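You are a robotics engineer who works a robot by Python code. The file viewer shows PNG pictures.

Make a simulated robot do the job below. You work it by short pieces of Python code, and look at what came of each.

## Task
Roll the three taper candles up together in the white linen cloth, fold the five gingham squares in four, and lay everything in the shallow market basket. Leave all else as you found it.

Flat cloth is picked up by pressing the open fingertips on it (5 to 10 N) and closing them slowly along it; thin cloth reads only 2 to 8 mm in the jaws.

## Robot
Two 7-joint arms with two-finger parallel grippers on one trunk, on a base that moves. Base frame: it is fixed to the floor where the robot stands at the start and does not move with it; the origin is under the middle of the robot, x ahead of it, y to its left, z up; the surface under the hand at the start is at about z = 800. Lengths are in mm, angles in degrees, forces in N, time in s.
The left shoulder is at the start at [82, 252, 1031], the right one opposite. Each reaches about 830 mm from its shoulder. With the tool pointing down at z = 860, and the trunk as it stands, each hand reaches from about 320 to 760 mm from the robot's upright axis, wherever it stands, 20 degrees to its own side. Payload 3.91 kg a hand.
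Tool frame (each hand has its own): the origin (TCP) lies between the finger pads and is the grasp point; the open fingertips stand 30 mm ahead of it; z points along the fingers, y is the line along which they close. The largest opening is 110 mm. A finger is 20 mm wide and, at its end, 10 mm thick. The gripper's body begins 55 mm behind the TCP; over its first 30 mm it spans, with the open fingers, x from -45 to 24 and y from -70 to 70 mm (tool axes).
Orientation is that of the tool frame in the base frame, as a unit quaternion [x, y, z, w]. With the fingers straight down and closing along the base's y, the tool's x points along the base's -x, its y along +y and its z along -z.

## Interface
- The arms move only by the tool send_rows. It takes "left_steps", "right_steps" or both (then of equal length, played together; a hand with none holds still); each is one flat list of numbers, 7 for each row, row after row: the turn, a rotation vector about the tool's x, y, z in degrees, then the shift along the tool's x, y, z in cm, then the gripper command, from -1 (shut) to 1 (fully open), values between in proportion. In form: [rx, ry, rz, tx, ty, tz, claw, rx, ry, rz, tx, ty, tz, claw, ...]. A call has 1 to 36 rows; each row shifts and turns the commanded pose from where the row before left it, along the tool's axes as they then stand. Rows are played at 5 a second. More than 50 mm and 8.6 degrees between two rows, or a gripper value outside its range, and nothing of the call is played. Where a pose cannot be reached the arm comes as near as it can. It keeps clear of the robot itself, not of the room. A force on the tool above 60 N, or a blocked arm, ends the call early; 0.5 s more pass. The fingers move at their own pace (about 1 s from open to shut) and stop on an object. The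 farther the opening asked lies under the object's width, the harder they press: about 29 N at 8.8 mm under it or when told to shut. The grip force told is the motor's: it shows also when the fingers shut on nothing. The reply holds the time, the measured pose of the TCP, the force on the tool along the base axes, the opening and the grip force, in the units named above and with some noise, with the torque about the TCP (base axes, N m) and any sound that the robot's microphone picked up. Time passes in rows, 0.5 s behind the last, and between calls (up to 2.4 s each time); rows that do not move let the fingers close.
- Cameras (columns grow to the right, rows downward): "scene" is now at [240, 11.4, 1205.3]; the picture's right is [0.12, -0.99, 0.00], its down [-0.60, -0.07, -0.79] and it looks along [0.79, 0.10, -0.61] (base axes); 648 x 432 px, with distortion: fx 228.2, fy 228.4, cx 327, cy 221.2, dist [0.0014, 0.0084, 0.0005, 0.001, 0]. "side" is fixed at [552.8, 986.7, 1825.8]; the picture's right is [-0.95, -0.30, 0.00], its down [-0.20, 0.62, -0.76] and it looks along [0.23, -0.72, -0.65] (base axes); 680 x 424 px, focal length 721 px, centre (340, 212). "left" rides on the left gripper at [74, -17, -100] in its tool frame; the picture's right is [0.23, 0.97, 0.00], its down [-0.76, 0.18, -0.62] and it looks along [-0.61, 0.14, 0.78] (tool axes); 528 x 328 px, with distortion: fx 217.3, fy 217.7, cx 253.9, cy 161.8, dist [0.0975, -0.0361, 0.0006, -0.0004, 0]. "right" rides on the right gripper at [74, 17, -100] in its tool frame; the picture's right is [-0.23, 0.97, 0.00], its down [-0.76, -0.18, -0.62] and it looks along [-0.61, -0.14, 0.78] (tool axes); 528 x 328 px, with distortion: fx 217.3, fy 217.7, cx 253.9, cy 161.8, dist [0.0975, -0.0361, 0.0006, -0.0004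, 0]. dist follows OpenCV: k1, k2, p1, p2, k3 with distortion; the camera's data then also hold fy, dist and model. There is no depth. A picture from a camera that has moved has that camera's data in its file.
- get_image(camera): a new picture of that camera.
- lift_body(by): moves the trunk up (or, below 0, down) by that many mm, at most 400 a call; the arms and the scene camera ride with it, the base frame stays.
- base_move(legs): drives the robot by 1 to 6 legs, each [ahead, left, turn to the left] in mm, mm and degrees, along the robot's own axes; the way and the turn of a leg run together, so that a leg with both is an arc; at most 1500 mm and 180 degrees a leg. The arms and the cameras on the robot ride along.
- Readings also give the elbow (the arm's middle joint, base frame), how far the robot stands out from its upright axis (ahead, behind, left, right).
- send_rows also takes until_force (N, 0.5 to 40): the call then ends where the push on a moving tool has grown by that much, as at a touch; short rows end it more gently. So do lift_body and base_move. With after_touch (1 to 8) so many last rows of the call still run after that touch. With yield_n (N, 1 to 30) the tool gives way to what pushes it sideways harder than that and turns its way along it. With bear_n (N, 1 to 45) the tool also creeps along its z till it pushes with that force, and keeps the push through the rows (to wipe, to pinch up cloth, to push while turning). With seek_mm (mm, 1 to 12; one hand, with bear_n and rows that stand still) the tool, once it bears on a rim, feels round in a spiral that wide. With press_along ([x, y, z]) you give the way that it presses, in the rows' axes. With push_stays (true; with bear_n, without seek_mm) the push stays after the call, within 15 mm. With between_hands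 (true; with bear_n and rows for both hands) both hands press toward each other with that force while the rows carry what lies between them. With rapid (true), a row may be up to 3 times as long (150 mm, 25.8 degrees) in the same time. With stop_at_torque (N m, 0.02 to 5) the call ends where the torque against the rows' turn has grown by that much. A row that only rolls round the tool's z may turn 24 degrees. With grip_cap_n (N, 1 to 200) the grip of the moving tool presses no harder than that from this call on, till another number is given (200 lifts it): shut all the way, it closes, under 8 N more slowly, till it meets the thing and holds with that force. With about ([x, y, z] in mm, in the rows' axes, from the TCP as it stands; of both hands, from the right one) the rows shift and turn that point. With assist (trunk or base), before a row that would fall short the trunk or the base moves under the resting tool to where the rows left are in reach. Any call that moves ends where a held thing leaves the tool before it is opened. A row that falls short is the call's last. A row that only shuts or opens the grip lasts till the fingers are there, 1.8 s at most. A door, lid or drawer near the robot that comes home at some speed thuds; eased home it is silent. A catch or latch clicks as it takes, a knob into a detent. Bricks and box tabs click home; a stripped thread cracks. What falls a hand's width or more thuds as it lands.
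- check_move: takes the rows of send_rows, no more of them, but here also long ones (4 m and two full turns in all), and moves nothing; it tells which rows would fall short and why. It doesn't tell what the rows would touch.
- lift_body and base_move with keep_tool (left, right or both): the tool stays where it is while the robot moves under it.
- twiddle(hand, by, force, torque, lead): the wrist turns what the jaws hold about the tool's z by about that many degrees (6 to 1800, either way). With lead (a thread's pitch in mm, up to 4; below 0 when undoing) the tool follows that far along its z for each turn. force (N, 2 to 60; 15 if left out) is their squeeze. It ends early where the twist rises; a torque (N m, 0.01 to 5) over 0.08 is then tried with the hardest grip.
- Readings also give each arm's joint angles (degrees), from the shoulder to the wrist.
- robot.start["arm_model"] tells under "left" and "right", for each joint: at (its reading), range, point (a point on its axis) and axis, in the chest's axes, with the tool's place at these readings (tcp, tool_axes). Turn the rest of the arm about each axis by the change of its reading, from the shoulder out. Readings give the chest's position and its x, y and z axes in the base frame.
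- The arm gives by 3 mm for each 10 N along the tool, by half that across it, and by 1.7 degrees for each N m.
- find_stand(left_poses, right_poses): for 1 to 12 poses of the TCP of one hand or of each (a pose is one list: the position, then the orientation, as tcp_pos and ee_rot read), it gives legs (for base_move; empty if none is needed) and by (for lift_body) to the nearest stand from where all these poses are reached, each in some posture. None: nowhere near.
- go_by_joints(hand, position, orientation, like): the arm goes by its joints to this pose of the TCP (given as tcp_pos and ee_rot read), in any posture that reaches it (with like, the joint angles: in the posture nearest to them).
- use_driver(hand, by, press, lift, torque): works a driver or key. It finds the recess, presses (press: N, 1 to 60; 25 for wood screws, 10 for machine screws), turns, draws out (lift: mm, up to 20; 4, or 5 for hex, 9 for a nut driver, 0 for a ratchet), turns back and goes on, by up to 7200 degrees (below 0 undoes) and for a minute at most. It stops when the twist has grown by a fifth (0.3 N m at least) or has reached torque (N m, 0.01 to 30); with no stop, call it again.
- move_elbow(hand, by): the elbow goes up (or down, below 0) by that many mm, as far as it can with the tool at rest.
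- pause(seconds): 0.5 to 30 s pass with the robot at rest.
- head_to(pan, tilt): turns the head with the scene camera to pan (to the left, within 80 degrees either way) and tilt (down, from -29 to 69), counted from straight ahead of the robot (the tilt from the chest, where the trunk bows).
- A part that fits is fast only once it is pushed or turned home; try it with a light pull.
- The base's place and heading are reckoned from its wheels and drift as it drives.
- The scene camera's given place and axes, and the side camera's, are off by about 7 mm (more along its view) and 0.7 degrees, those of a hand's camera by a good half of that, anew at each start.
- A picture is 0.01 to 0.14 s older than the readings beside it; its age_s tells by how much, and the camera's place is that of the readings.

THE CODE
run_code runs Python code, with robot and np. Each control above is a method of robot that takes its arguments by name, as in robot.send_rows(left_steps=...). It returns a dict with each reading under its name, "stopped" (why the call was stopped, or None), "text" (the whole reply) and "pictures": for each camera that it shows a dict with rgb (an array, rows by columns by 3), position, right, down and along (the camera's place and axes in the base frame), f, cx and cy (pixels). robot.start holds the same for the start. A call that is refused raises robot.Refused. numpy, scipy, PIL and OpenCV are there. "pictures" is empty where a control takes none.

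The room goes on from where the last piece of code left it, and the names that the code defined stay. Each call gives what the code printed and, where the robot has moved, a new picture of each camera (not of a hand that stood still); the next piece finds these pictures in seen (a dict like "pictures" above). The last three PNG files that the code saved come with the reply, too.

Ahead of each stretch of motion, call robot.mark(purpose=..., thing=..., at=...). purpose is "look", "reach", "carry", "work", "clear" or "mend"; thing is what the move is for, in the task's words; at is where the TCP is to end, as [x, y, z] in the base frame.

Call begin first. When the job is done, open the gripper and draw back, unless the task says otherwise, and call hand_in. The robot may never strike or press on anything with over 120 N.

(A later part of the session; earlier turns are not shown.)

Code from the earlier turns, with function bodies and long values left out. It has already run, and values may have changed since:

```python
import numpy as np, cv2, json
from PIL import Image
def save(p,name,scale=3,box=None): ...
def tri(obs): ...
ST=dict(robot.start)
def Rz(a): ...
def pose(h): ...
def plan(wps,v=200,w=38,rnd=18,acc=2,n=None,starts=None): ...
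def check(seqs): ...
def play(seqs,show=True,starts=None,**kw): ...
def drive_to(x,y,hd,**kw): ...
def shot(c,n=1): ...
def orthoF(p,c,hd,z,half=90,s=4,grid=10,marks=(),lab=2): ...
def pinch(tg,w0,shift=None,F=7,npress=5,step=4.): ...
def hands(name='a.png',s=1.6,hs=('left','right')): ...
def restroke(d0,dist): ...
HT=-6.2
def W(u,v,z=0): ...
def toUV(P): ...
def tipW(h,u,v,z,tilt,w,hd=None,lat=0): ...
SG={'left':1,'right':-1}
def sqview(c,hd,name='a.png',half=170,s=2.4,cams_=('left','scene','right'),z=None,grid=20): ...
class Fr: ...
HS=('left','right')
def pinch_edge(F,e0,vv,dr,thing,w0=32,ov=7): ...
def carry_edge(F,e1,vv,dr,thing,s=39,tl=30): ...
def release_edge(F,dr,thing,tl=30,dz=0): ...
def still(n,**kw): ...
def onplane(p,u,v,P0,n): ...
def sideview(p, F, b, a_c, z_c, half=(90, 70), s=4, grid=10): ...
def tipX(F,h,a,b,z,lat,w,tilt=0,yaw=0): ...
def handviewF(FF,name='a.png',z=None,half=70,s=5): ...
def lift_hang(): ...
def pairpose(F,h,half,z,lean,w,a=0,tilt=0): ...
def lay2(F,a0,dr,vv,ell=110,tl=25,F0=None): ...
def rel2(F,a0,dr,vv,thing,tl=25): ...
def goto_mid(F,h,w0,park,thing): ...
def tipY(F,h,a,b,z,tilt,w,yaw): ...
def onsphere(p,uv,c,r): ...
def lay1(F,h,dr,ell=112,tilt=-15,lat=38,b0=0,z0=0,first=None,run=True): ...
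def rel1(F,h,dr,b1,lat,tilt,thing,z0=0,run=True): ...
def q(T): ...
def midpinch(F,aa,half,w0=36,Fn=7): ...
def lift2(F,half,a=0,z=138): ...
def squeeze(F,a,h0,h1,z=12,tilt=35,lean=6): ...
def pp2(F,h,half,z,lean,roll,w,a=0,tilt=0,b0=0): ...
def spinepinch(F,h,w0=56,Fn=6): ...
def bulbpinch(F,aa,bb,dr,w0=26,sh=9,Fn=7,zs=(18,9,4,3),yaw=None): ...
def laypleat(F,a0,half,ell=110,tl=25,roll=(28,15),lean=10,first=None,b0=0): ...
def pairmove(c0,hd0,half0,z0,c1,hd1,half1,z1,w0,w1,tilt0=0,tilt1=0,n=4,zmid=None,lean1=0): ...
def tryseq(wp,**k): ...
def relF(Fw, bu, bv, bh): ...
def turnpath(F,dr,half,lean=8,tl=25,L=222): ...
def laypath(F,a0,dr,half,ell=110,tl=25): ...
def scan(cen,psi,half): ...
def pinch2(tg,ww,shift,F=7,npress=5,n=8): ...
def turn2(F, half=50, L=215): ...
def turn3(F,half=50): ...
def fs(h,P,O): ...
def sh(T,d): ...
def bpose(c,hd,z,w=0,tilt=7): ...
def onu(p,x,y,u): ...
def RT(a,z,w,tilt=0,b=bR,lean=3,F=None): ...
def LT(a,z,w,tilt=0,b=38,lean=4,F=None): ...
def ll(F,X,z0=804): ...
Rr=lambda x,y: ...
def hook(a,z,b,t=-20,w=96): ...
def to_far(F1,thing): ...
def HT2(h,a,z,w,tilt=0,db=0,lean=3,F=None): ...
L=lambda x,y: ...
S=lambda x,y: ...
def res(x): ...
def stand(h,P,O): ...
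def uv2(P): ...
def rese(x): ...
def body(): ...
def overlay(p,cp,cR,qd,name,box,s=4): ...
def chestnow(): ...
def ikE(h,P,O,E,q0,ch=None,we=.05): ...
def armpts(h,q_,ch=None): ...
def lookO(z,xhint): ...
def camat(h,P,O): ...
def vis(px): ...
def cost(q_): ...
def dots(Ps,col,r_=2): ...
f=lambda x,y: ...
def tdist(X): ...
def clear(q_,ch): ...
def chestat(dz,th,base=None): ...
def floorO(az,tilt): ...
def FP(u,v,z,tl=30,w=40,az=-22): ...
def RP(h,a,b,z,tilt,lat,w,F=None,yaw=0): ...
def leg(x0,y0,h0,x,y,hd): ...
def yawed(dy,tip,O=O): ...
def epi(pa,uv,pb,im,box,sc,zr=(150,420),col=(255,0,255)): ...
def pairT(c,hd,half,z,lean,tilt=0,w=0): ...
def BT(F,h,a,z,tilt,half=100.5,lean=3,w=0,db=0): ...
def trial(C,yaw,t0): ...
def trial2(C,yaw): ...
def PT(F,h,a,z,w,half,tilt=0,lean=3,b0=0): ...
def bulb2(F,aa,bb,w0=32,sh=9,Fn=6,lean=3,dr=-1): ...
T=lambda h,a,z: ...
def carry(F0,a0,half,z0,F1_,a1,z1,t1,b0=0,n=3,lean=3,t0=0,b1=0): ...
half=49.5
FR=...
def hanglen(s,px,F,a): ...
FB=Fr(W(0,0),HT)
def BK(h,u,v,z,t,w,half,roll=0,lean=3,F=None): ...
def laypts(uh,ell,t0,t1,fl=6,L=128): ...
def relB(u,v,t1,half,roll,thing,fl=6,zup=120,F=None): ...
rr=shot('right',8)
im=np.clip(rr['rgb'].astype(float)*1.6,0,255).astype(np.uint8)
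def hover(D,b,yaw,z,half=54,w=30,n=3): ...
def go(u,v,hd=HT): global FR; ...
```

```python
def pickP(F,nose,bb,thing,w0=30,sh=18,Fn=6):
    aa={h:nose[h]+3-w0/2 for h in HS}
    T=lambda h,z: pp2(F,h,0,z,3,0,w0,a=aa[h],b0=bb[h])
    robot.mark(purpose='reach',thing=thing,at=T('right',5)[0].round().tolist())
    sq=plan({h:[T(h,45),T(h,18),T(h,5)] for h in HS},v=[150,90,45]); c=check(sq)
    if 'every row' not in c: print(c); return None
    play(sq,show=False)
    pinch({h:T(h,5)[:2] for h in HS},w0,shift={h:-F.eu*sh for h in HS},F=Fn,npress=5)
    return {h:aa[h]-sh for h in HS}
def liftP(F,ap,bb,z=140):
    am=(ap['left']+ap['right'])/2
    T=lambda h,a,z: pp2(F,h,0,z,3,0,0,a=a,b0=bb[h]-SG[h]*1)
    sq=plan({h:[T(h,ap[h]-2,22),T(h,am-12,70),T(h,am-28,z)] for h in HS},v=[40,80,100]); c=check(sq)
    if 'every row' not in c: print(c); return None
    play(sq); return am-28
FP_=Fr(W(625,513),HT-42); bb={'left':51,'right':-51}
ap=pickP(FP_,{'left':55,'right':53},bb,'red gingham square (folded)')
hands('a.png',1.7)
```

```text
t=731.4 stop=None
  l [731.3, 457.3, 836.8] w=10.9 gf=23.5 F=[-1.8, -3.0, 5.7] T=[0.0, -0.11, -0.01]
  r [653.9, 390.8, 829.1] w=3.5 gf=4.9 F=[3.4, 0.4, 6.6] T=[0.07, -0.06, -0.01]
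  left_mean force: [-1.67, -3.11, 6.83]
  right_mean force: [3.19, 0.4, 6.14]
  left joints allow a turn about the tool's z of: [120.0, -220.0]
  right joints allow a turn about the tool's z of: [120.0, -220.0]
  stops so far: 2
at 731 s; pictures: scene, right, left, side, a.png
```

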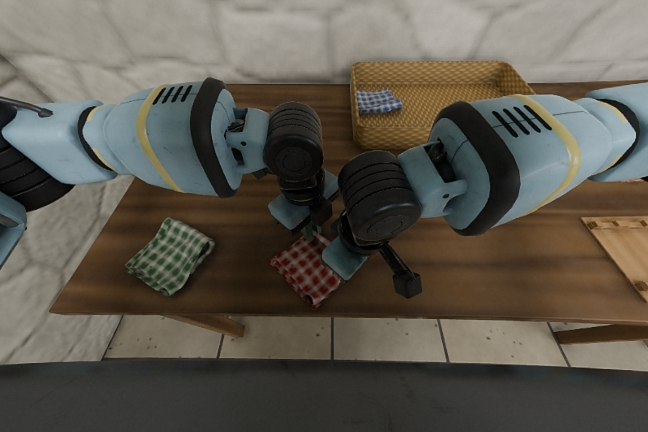

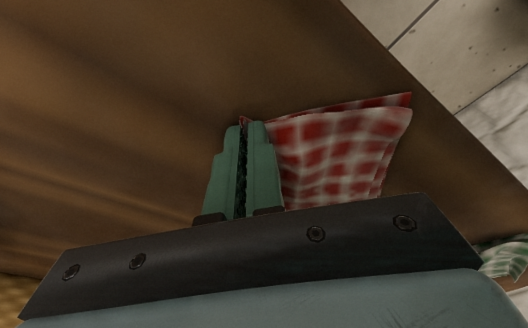

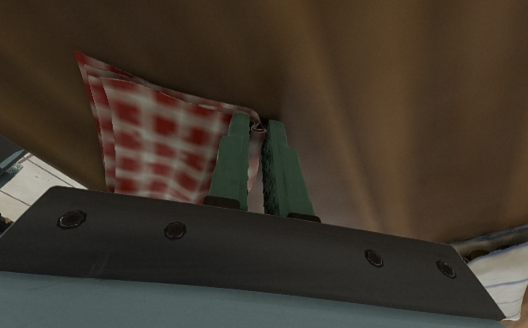

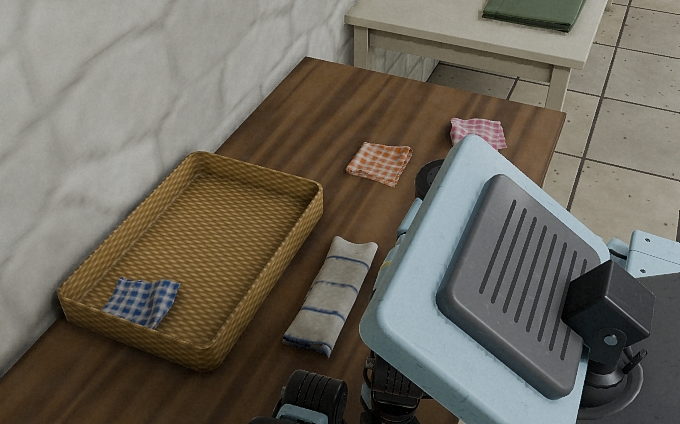

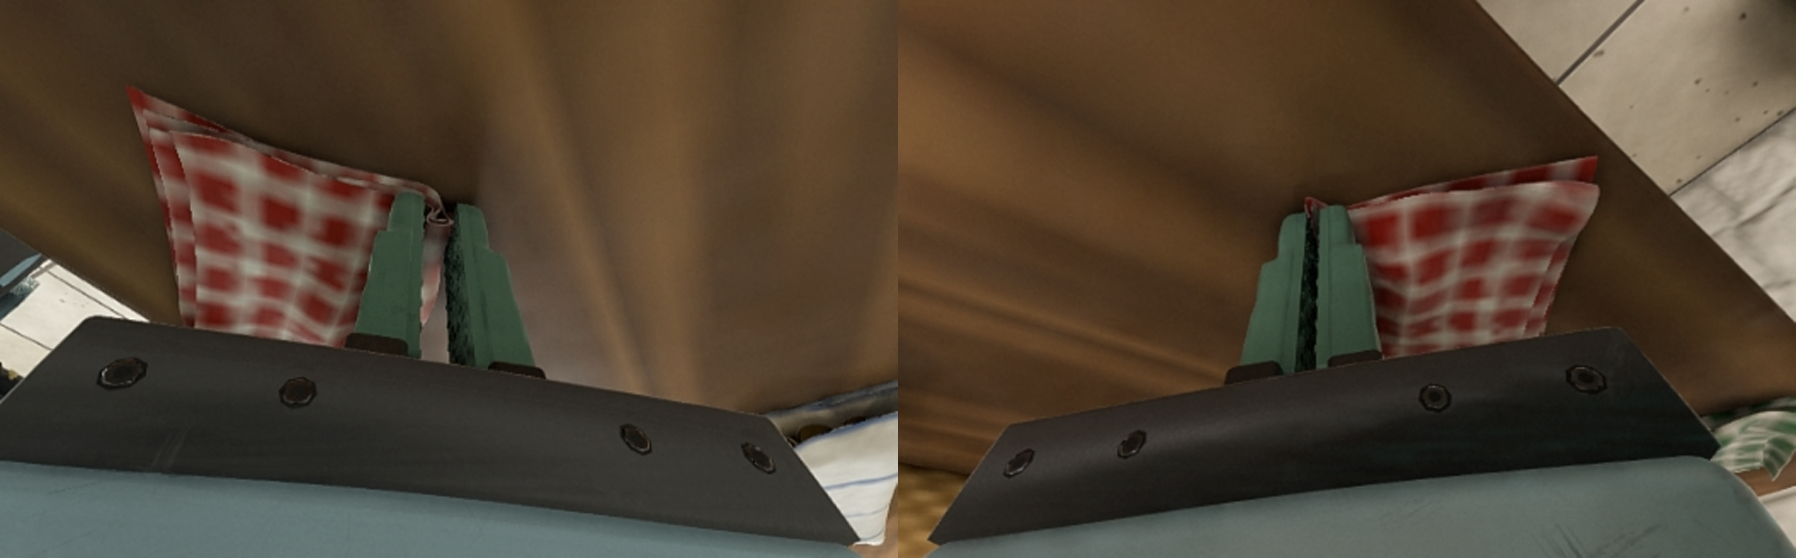

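```python
robot.mark(purpose='carry',thing='red gingham square (folded), into the basket',at=W(1085,195,850).round().tolist())
am=liftP(FP_,ap,bb)
hands('a.png',1.7)
```

```text
t=734.1 stop=None
  l [712.2, 481.7, 972.1] w=10.7 gf=23.1 F=[-3.2, -2.2, -0.5] T=[-0.01, -0.08, -0.03]
  r [635.3, 411.9, 966.0] w=1.9 gf=28.9 F=[2.4, 2.1, 0.1] T=[0.04, -0.05, 0.0]
  left joints allow a turn about the tool's z of: [130.0, -230.0]
  right joints allow a turn about the tool's z of: [130.0, -230.0]
  stops so far: 2
at 734 s; pictures: scene, right, left, side, a.png
```

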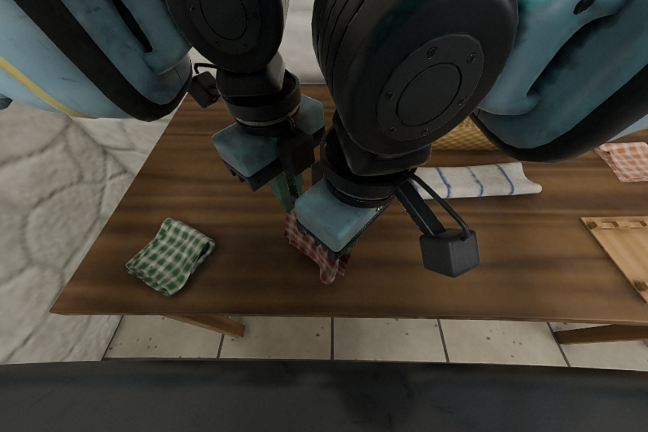

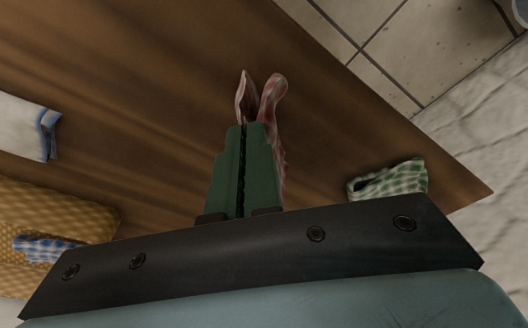

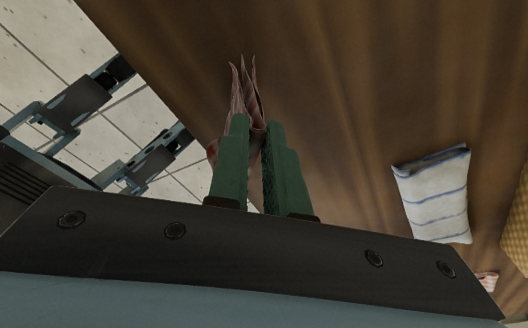

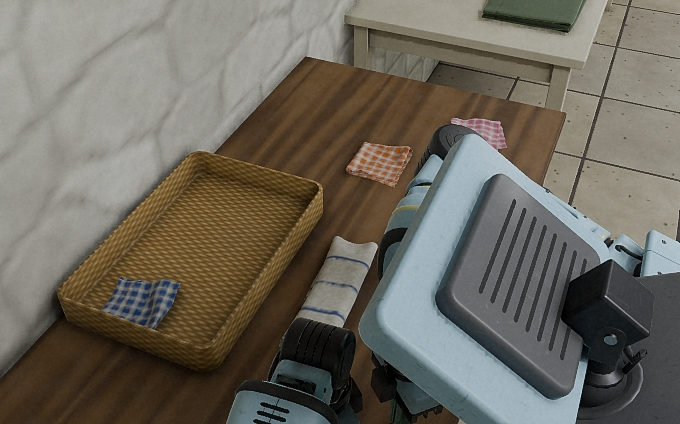

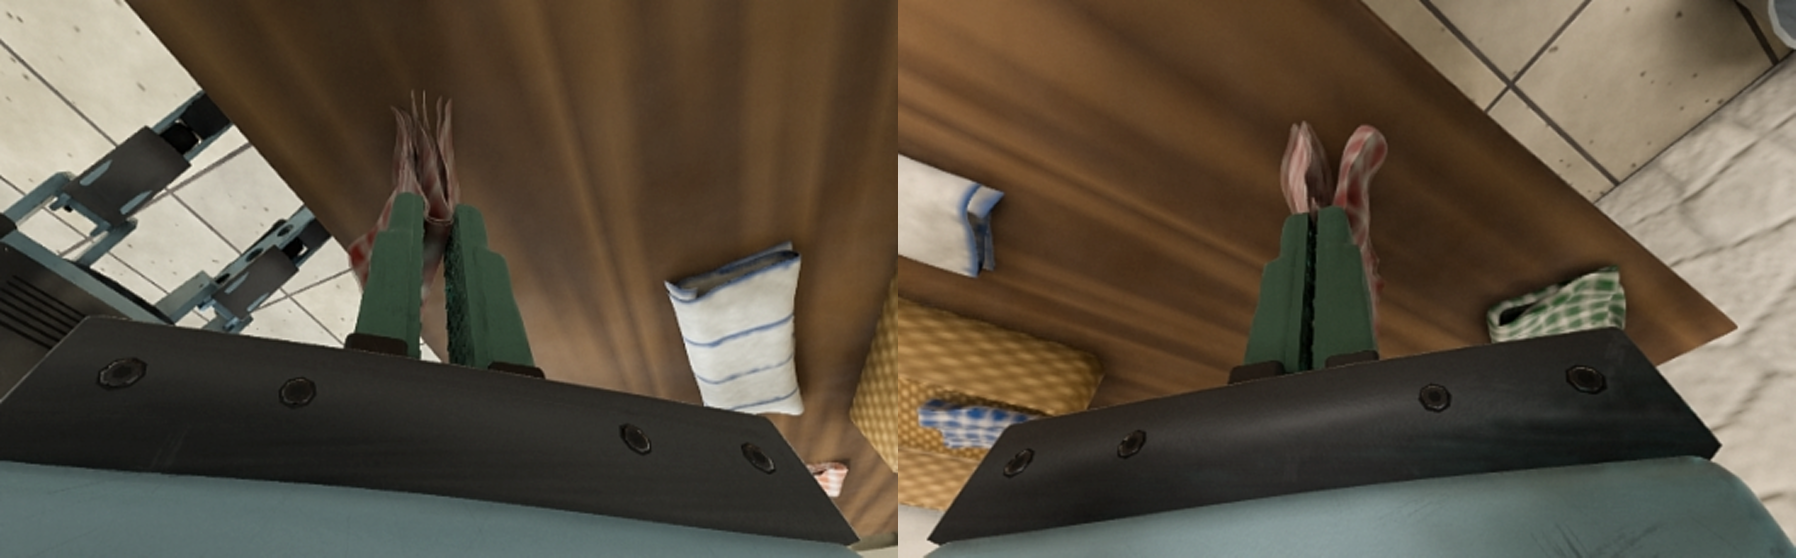

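```python
half=48.5
sq=plan(carry(FP_,am,half,140,FR,560,215,14),v=140,w=30,rnd=35); c=check(sq); print(len(sq['left']),c)
if 'every row' in c:
    r=play(sq); go(408,240)
    ps={k:shot(k,2) for k in('left','scene','right')}
    Image.fromarray(np.hstack([orthoF(ps[k],W(1090,240),HT,zz,(190,210),1.5,20,lab=2) for k,zz in(('left',812),('scene',811),('right',806))])).save('a.png')
```

```text
10 every row is in reach
t=738.5 stop=None
  l [845.2, 456.5, 1049.2] w=10.6 gf=22.4 F=[-1.4, -0.5, -0.3] T=[0.05, -0.18, 0.03]
  r [834.6, 357.2, 1040.9] w=1.9 gf=29.2 F=[-0.1, 0.2, -0.4] T=[0.01, -0.01, -0.03]
  left joints allow a turn about the tool's z of: [150.0, -190.0]
  right joints allow a turn about the tool's z of: [150.0, -150.0]
  stops so far: 2
t=741.5 stop=None
  l [987.2, 176.9, 1049.0] w=10.6 gf=22.3 F=[-1.2, -0.3, -0.6] T=[0.0, -0.17, 0.01]
  r [975.8, 77.4, 1040.7] w=1.9 gf=29.4 F=[0.1, 0.4, -0.2] T=[-0.01, 0.03, -0.03]
  stops so far: 2
[431.0, 185.1, -6.6] [600.0, 310.0, 400.0, 400.0]
[408. 231.] -6.6
at 742 s; pictures: scene, right, left, side, a.png
```

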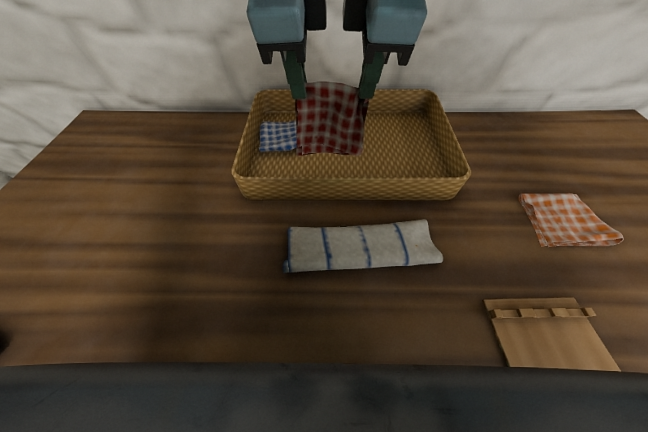

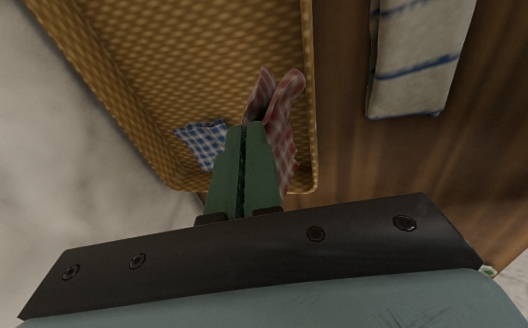

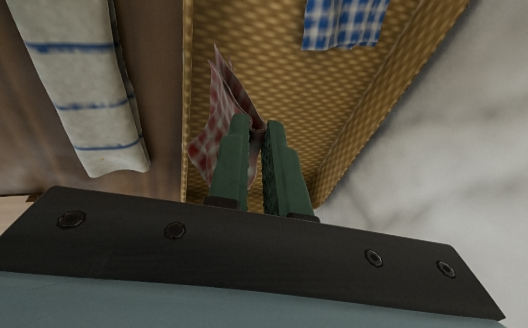

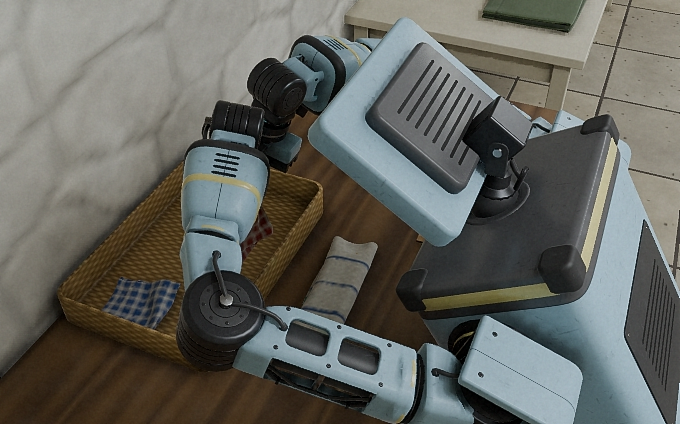

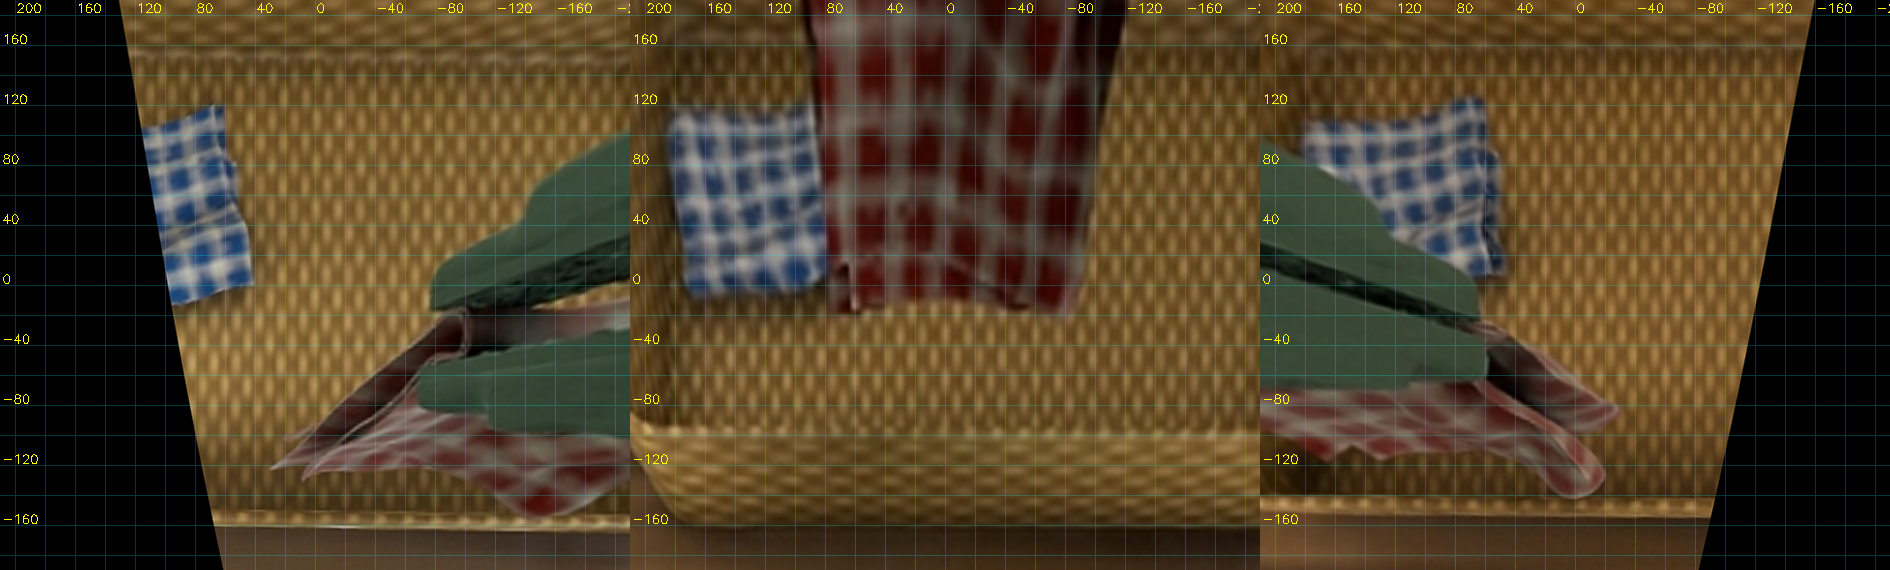

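```python
s=ps['scene']
X,e=tri([(s,300,155),(ps['left'],215,42)]); print(ll(FR,X,803),e)
X,e=tri([(s,358,155),(ps['right'],297,69)]); print(ll(FR,X,800),e)
for px in[(300,155),(330,153),(358,155)]: print(hanglen(s,px,FR,535),hanglen(s,px,FR,550))
def layB(uh,v,ell,half,thing,t0=40,t1=20,roll=0,L=126,pre=((1110,175,30),),fl=6):
    robot.mark(purpose='carry',thing=thing+', into the basket',at=BK('right',uh-L,v,18,t1,0,half)[0].round().tolist())
    pts=list(pre)+[(uh,fl+ell+22,t0)]
    sq=plan({h:[BK(h,u,v,z,t,0,half,roll=roll) for u,z,t in pts] for h in HS},v=[130]*len(pre)+[90],rnd=30); c=check(sq)
    if 'every row' not in c: print(c); return
    play(sq,show=False)
    pts=laypts(uh,ell,t0,t1,fl=fl,L=L)
    sq=plan({h:[BK(h,u,v,z,t,0,half,roll=roll) for u,z,t in pts] for h in HS},v=[50,100,100,90,80,50]); c=check(sq)
    if 'every row' not in c: print(c); return
    return play(sq)
```

```text
[548.4  65.6 103.2] [4.450113315880655, 4.450113315880603]
[536.4 -46.5 119.4] [1.0085502956674142, 1.008550295667473]
[535.   59.2 118.8] [550.   61.7 105.6]
[535.    5.1 123.7] [550.    5.  110.7]
[535.  -45.3 119.4] [550.  -47.8 106.1]
at 742 s; pictures: none, as the robot has not moved
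```

```python
r=layB(1215,241,100,half,'red gingham square (folded)',t1=22)
hands('a.png',1.7)
```

```text
t=748.9 stop=None
  l [1102.3, 172.3, 850.6] w=10.2 gf=21.4 F=[-1.1, -0.3, -0.1] T=[0.02, -0.14, 0.03]
  r [1092.4, 75.5, 843.8] w=1.9 gf=29.0 F=[0.0, -0.4, 0.9] T=[0.05, -0.01, 0.0]
  left joints allow a turn about the tool's z of: [140.0, -240.0]
  right joints allow a turn about the tool's z of: [150.0, -140.0]
  stops so far: 2
at 749 s; pictures: scene, right, left, side, a.png
```

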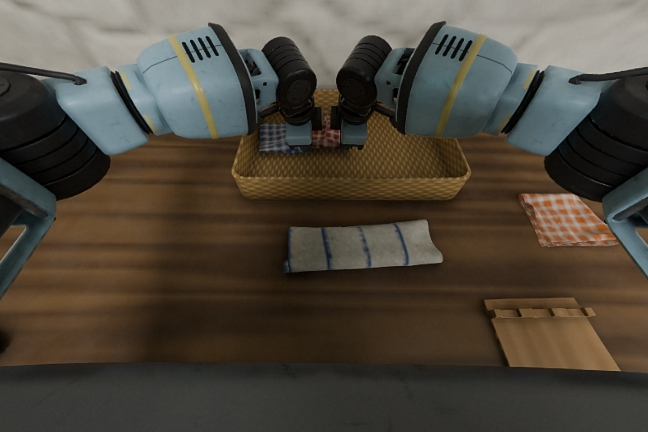

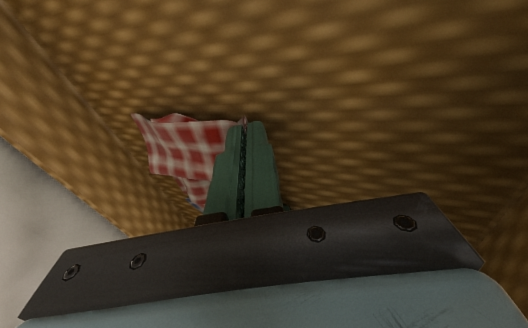

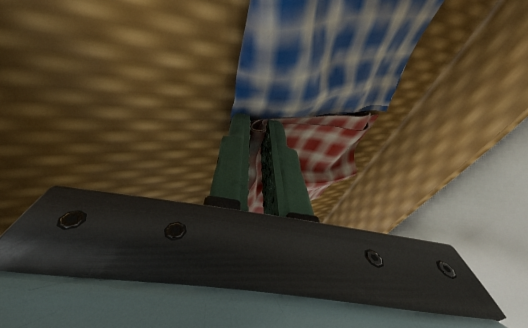

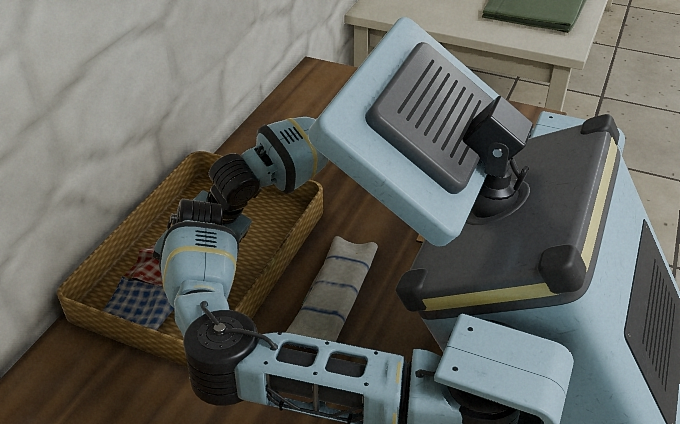

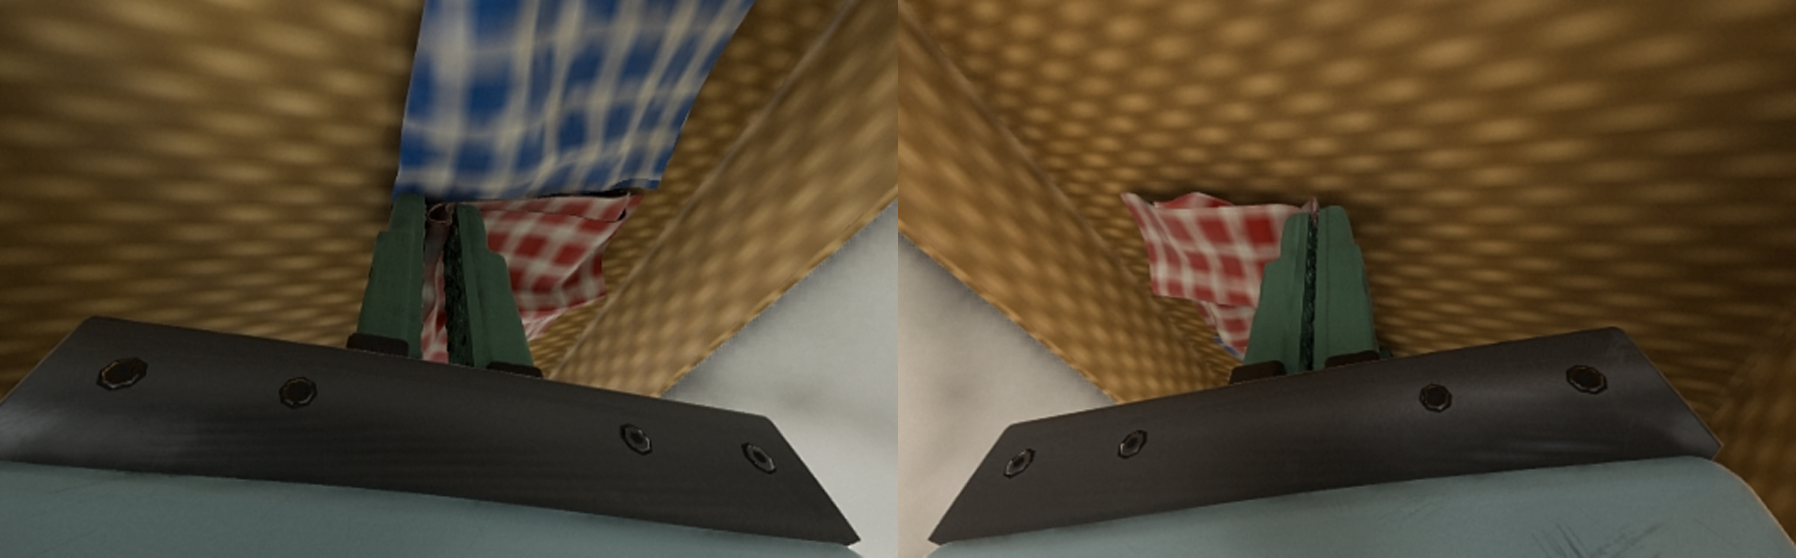

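```python
rr=shot('right',6); l=shot('left',6)
a=cv2.resize(np.clip(l['rgb'][95:220,240:400].astype(float)*1.8,0,255).astype(np.uint8),None,fx=6,fy=6,interpolation=cv2.INTER_CUBIC)
b=cv2.resize(np.clip(rr['rgb'][95:220,115:275].astype(float)*1.8,0,255).astype(np.uint8),None,fx=6,fy=6,interpolation=cv2.INTER_CUBIC)
Image.fromarray(np.hstack([a,b])).save('a.png')
```

```text
at 749 s; pictures: a.png
```

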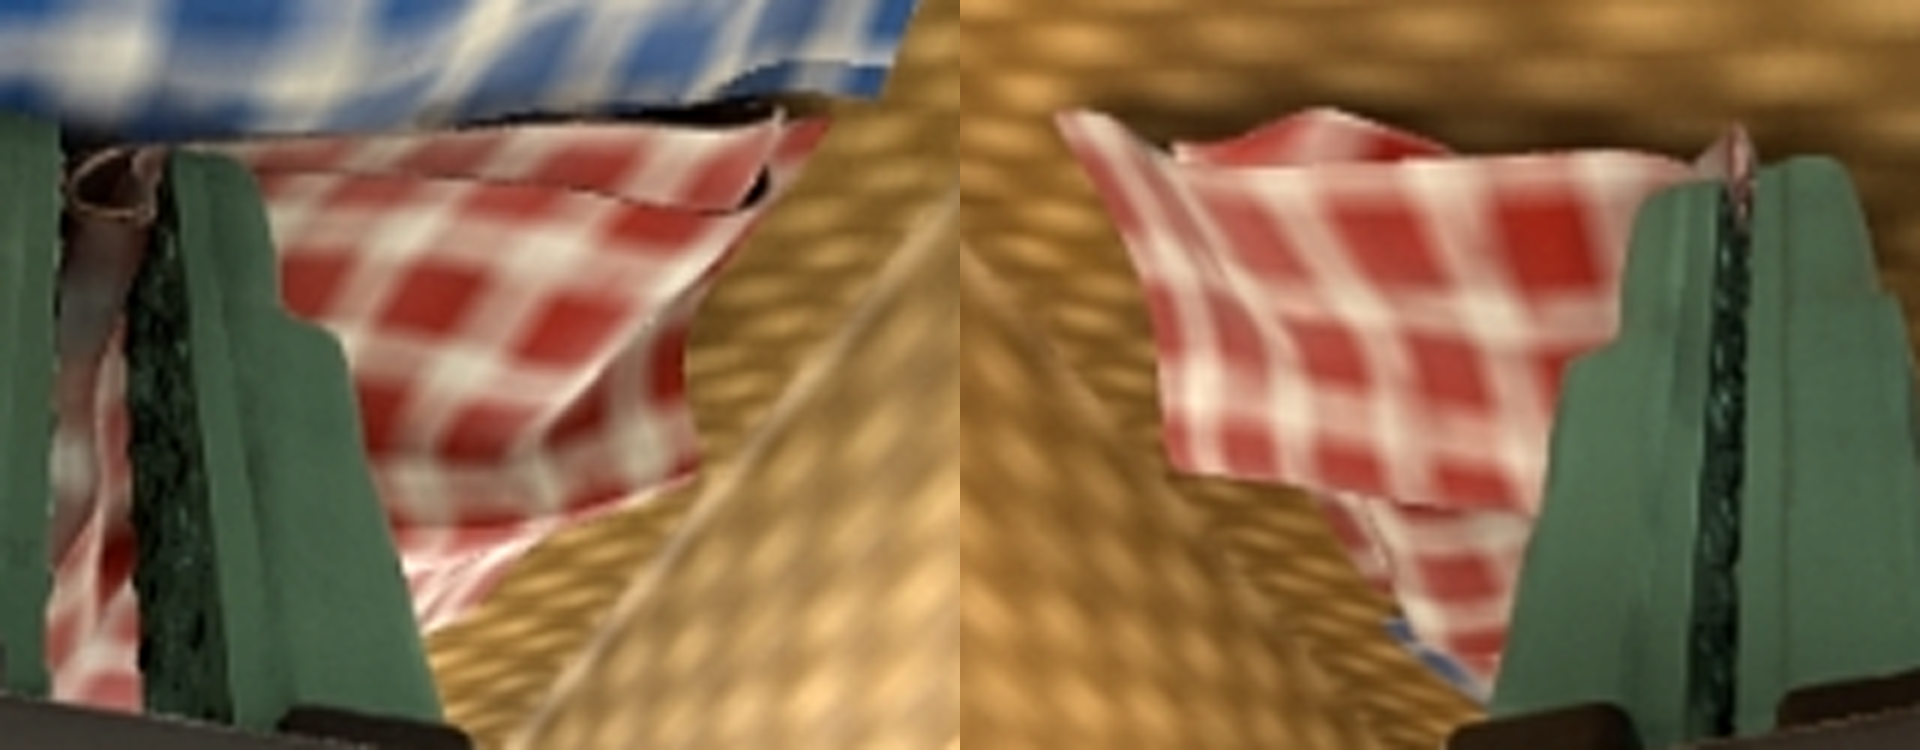

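```python
sd=shot('side',10); s=shot('scene',10)
a=cv2.resize(np.clip(sd['rgb'][230:330,100:200].astype(float)*1.6,0,255).astype(np.uint8),None,fx=8,fy=8,interpolation=cv2.INTER_CUBIC)
b=cv2.resize(np.clip(s['rgb'][100:166,270:360].astype(float)*1.8,0,255).astype(np.uint8),None,fx=12,fy=12,interpolation=cv2.INTER_CUBIC)
Image.fromarray(np.hstack([a[:792],b])).save('a.png')
rr=shot('right',2); l=shot('left',2)
X,e=tri([(l,240+697/6-.5,95+465/6-.5),(rr,115+(1175-960)/6-.5,95+468/6-.5)]); print(ll(FB,X,801),e)
```

```text
[1207.9  238.5   23.4] [2.8334340635847273, 2.8334340635846464]
at 749 s; pictures: a.png
```

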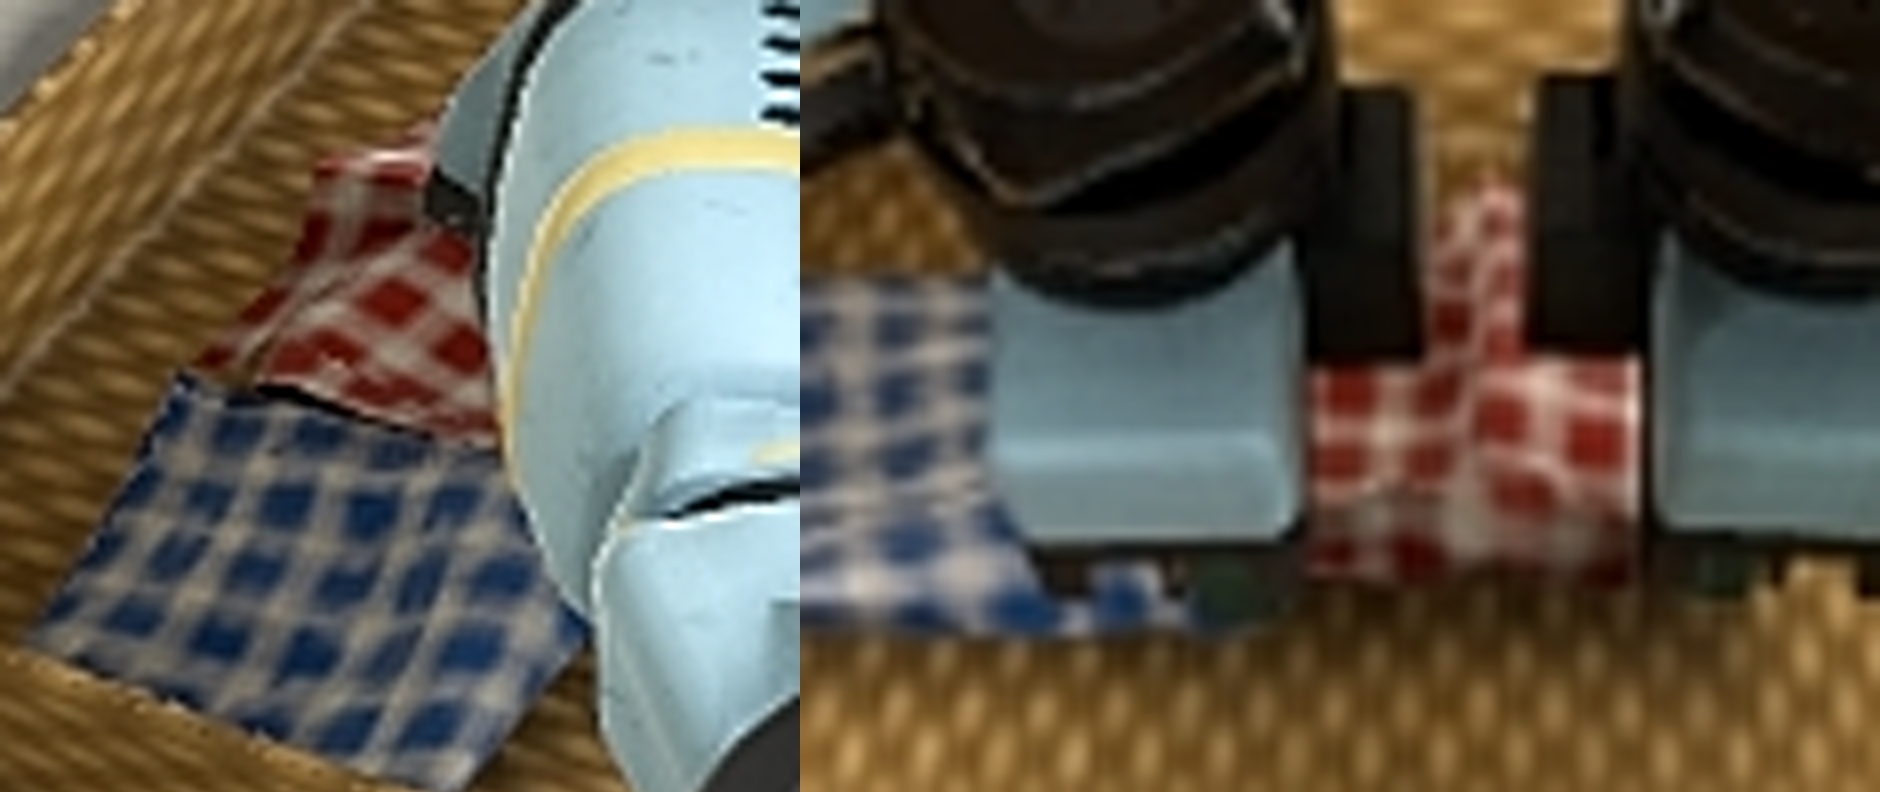

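```python
r=relB(1089,241,22,half,0,'red gingham square')
ps=sqview(W(1140,255),HT,'a.png',half=(110,110),s=2.9,z={'left':814,'right':808,'scene':813})
hands('b.png',1.8)
```

```text
t=750.9 stop=None
  l [1086.7, 176.2, 958.3] w=31.2 gf=0.1 F=[-1.1, -0.1, -0.1] T=[-0.01, -0.14, 0.0]
  r [1076.1, 74.5, 951.3] w=28.5 gf=0.0 F=[0.1, -0.1, -0.3] T=[0.03, 0.0, -0.01]
  left joints allow a turn about the tool's z of: [140.0, -230.0]
  right joints allow a turn about the tool's z of: [150.0, -140.0]
  stops so far: 2
at 751 s; pictures: scene, right, left, side, a.png, b.png
```

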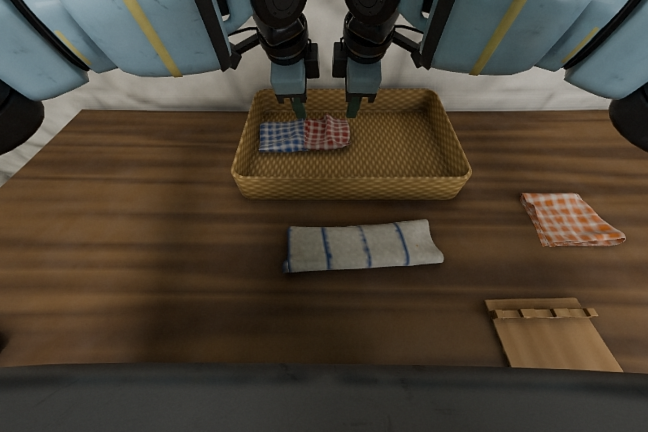

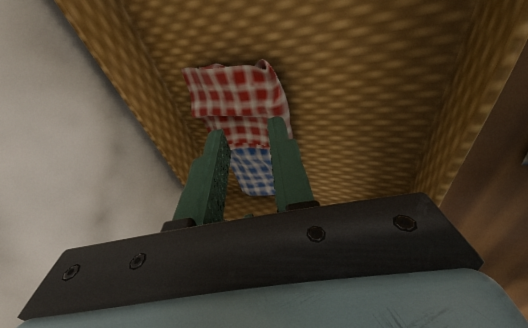

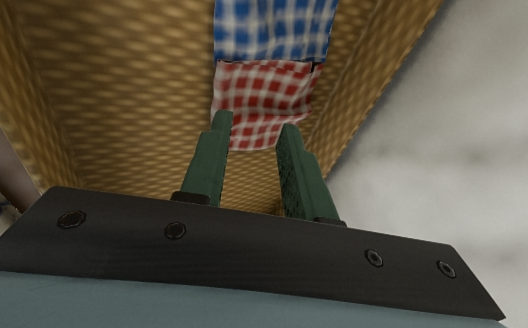

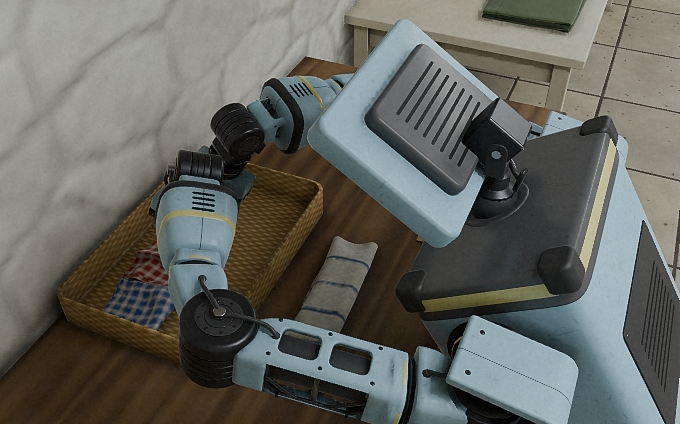

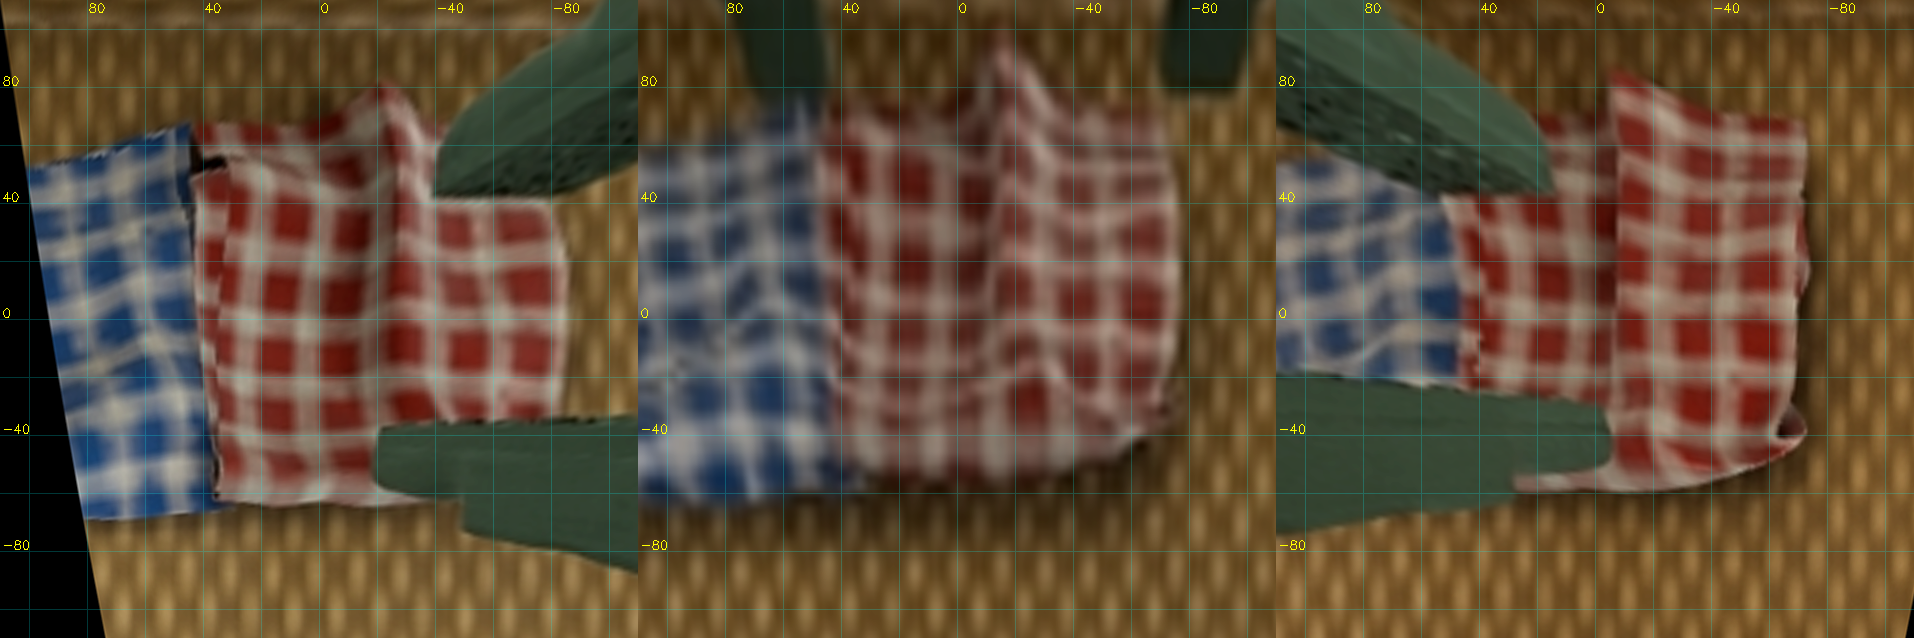

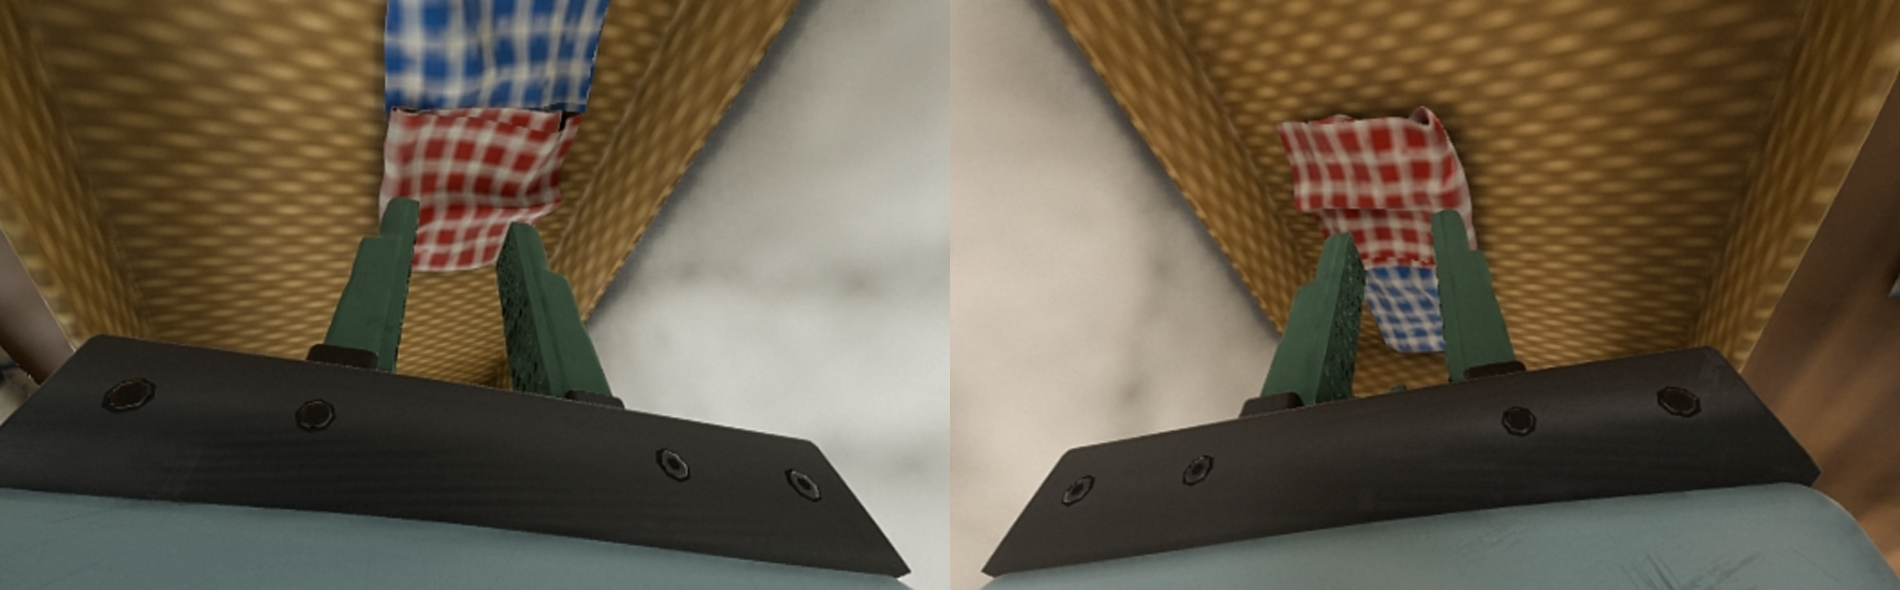

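```python
robot.mark(purpose='reach',thing='green gingham square (folded)',at=W(660,725,835).round().tolist())
if hover(425,15,-29,125):
    go(258,750)
    ps=sqview(W(633,800),HT-29.5,'a.png',half=(100,100),s=3.2,z={'left':812,'right':806,'scene':811})
    hands('b.png',1.7)
```

```text
t=757.7 stop=None
  l [795.3, 716.5, 960.0] w=31.2 gf=0.1 F=[-1.2, 0.2, -0.2] T=[-0.02, -0.15, 0.0]
  r [730.2, 625.4, 952.6] w=28.5 gf=0.1 F=[0.2, 0.4, 0.0] T=[-0.03, 0.04, 0.0]
  stops so far: 2
[338.0, 712.3, -6.7] [520.0, 310.0, 430.0, 410.0]
[259. 745.] -6.7
at 758 s; pictures: scene, right, left, side, a.png, b.png
```

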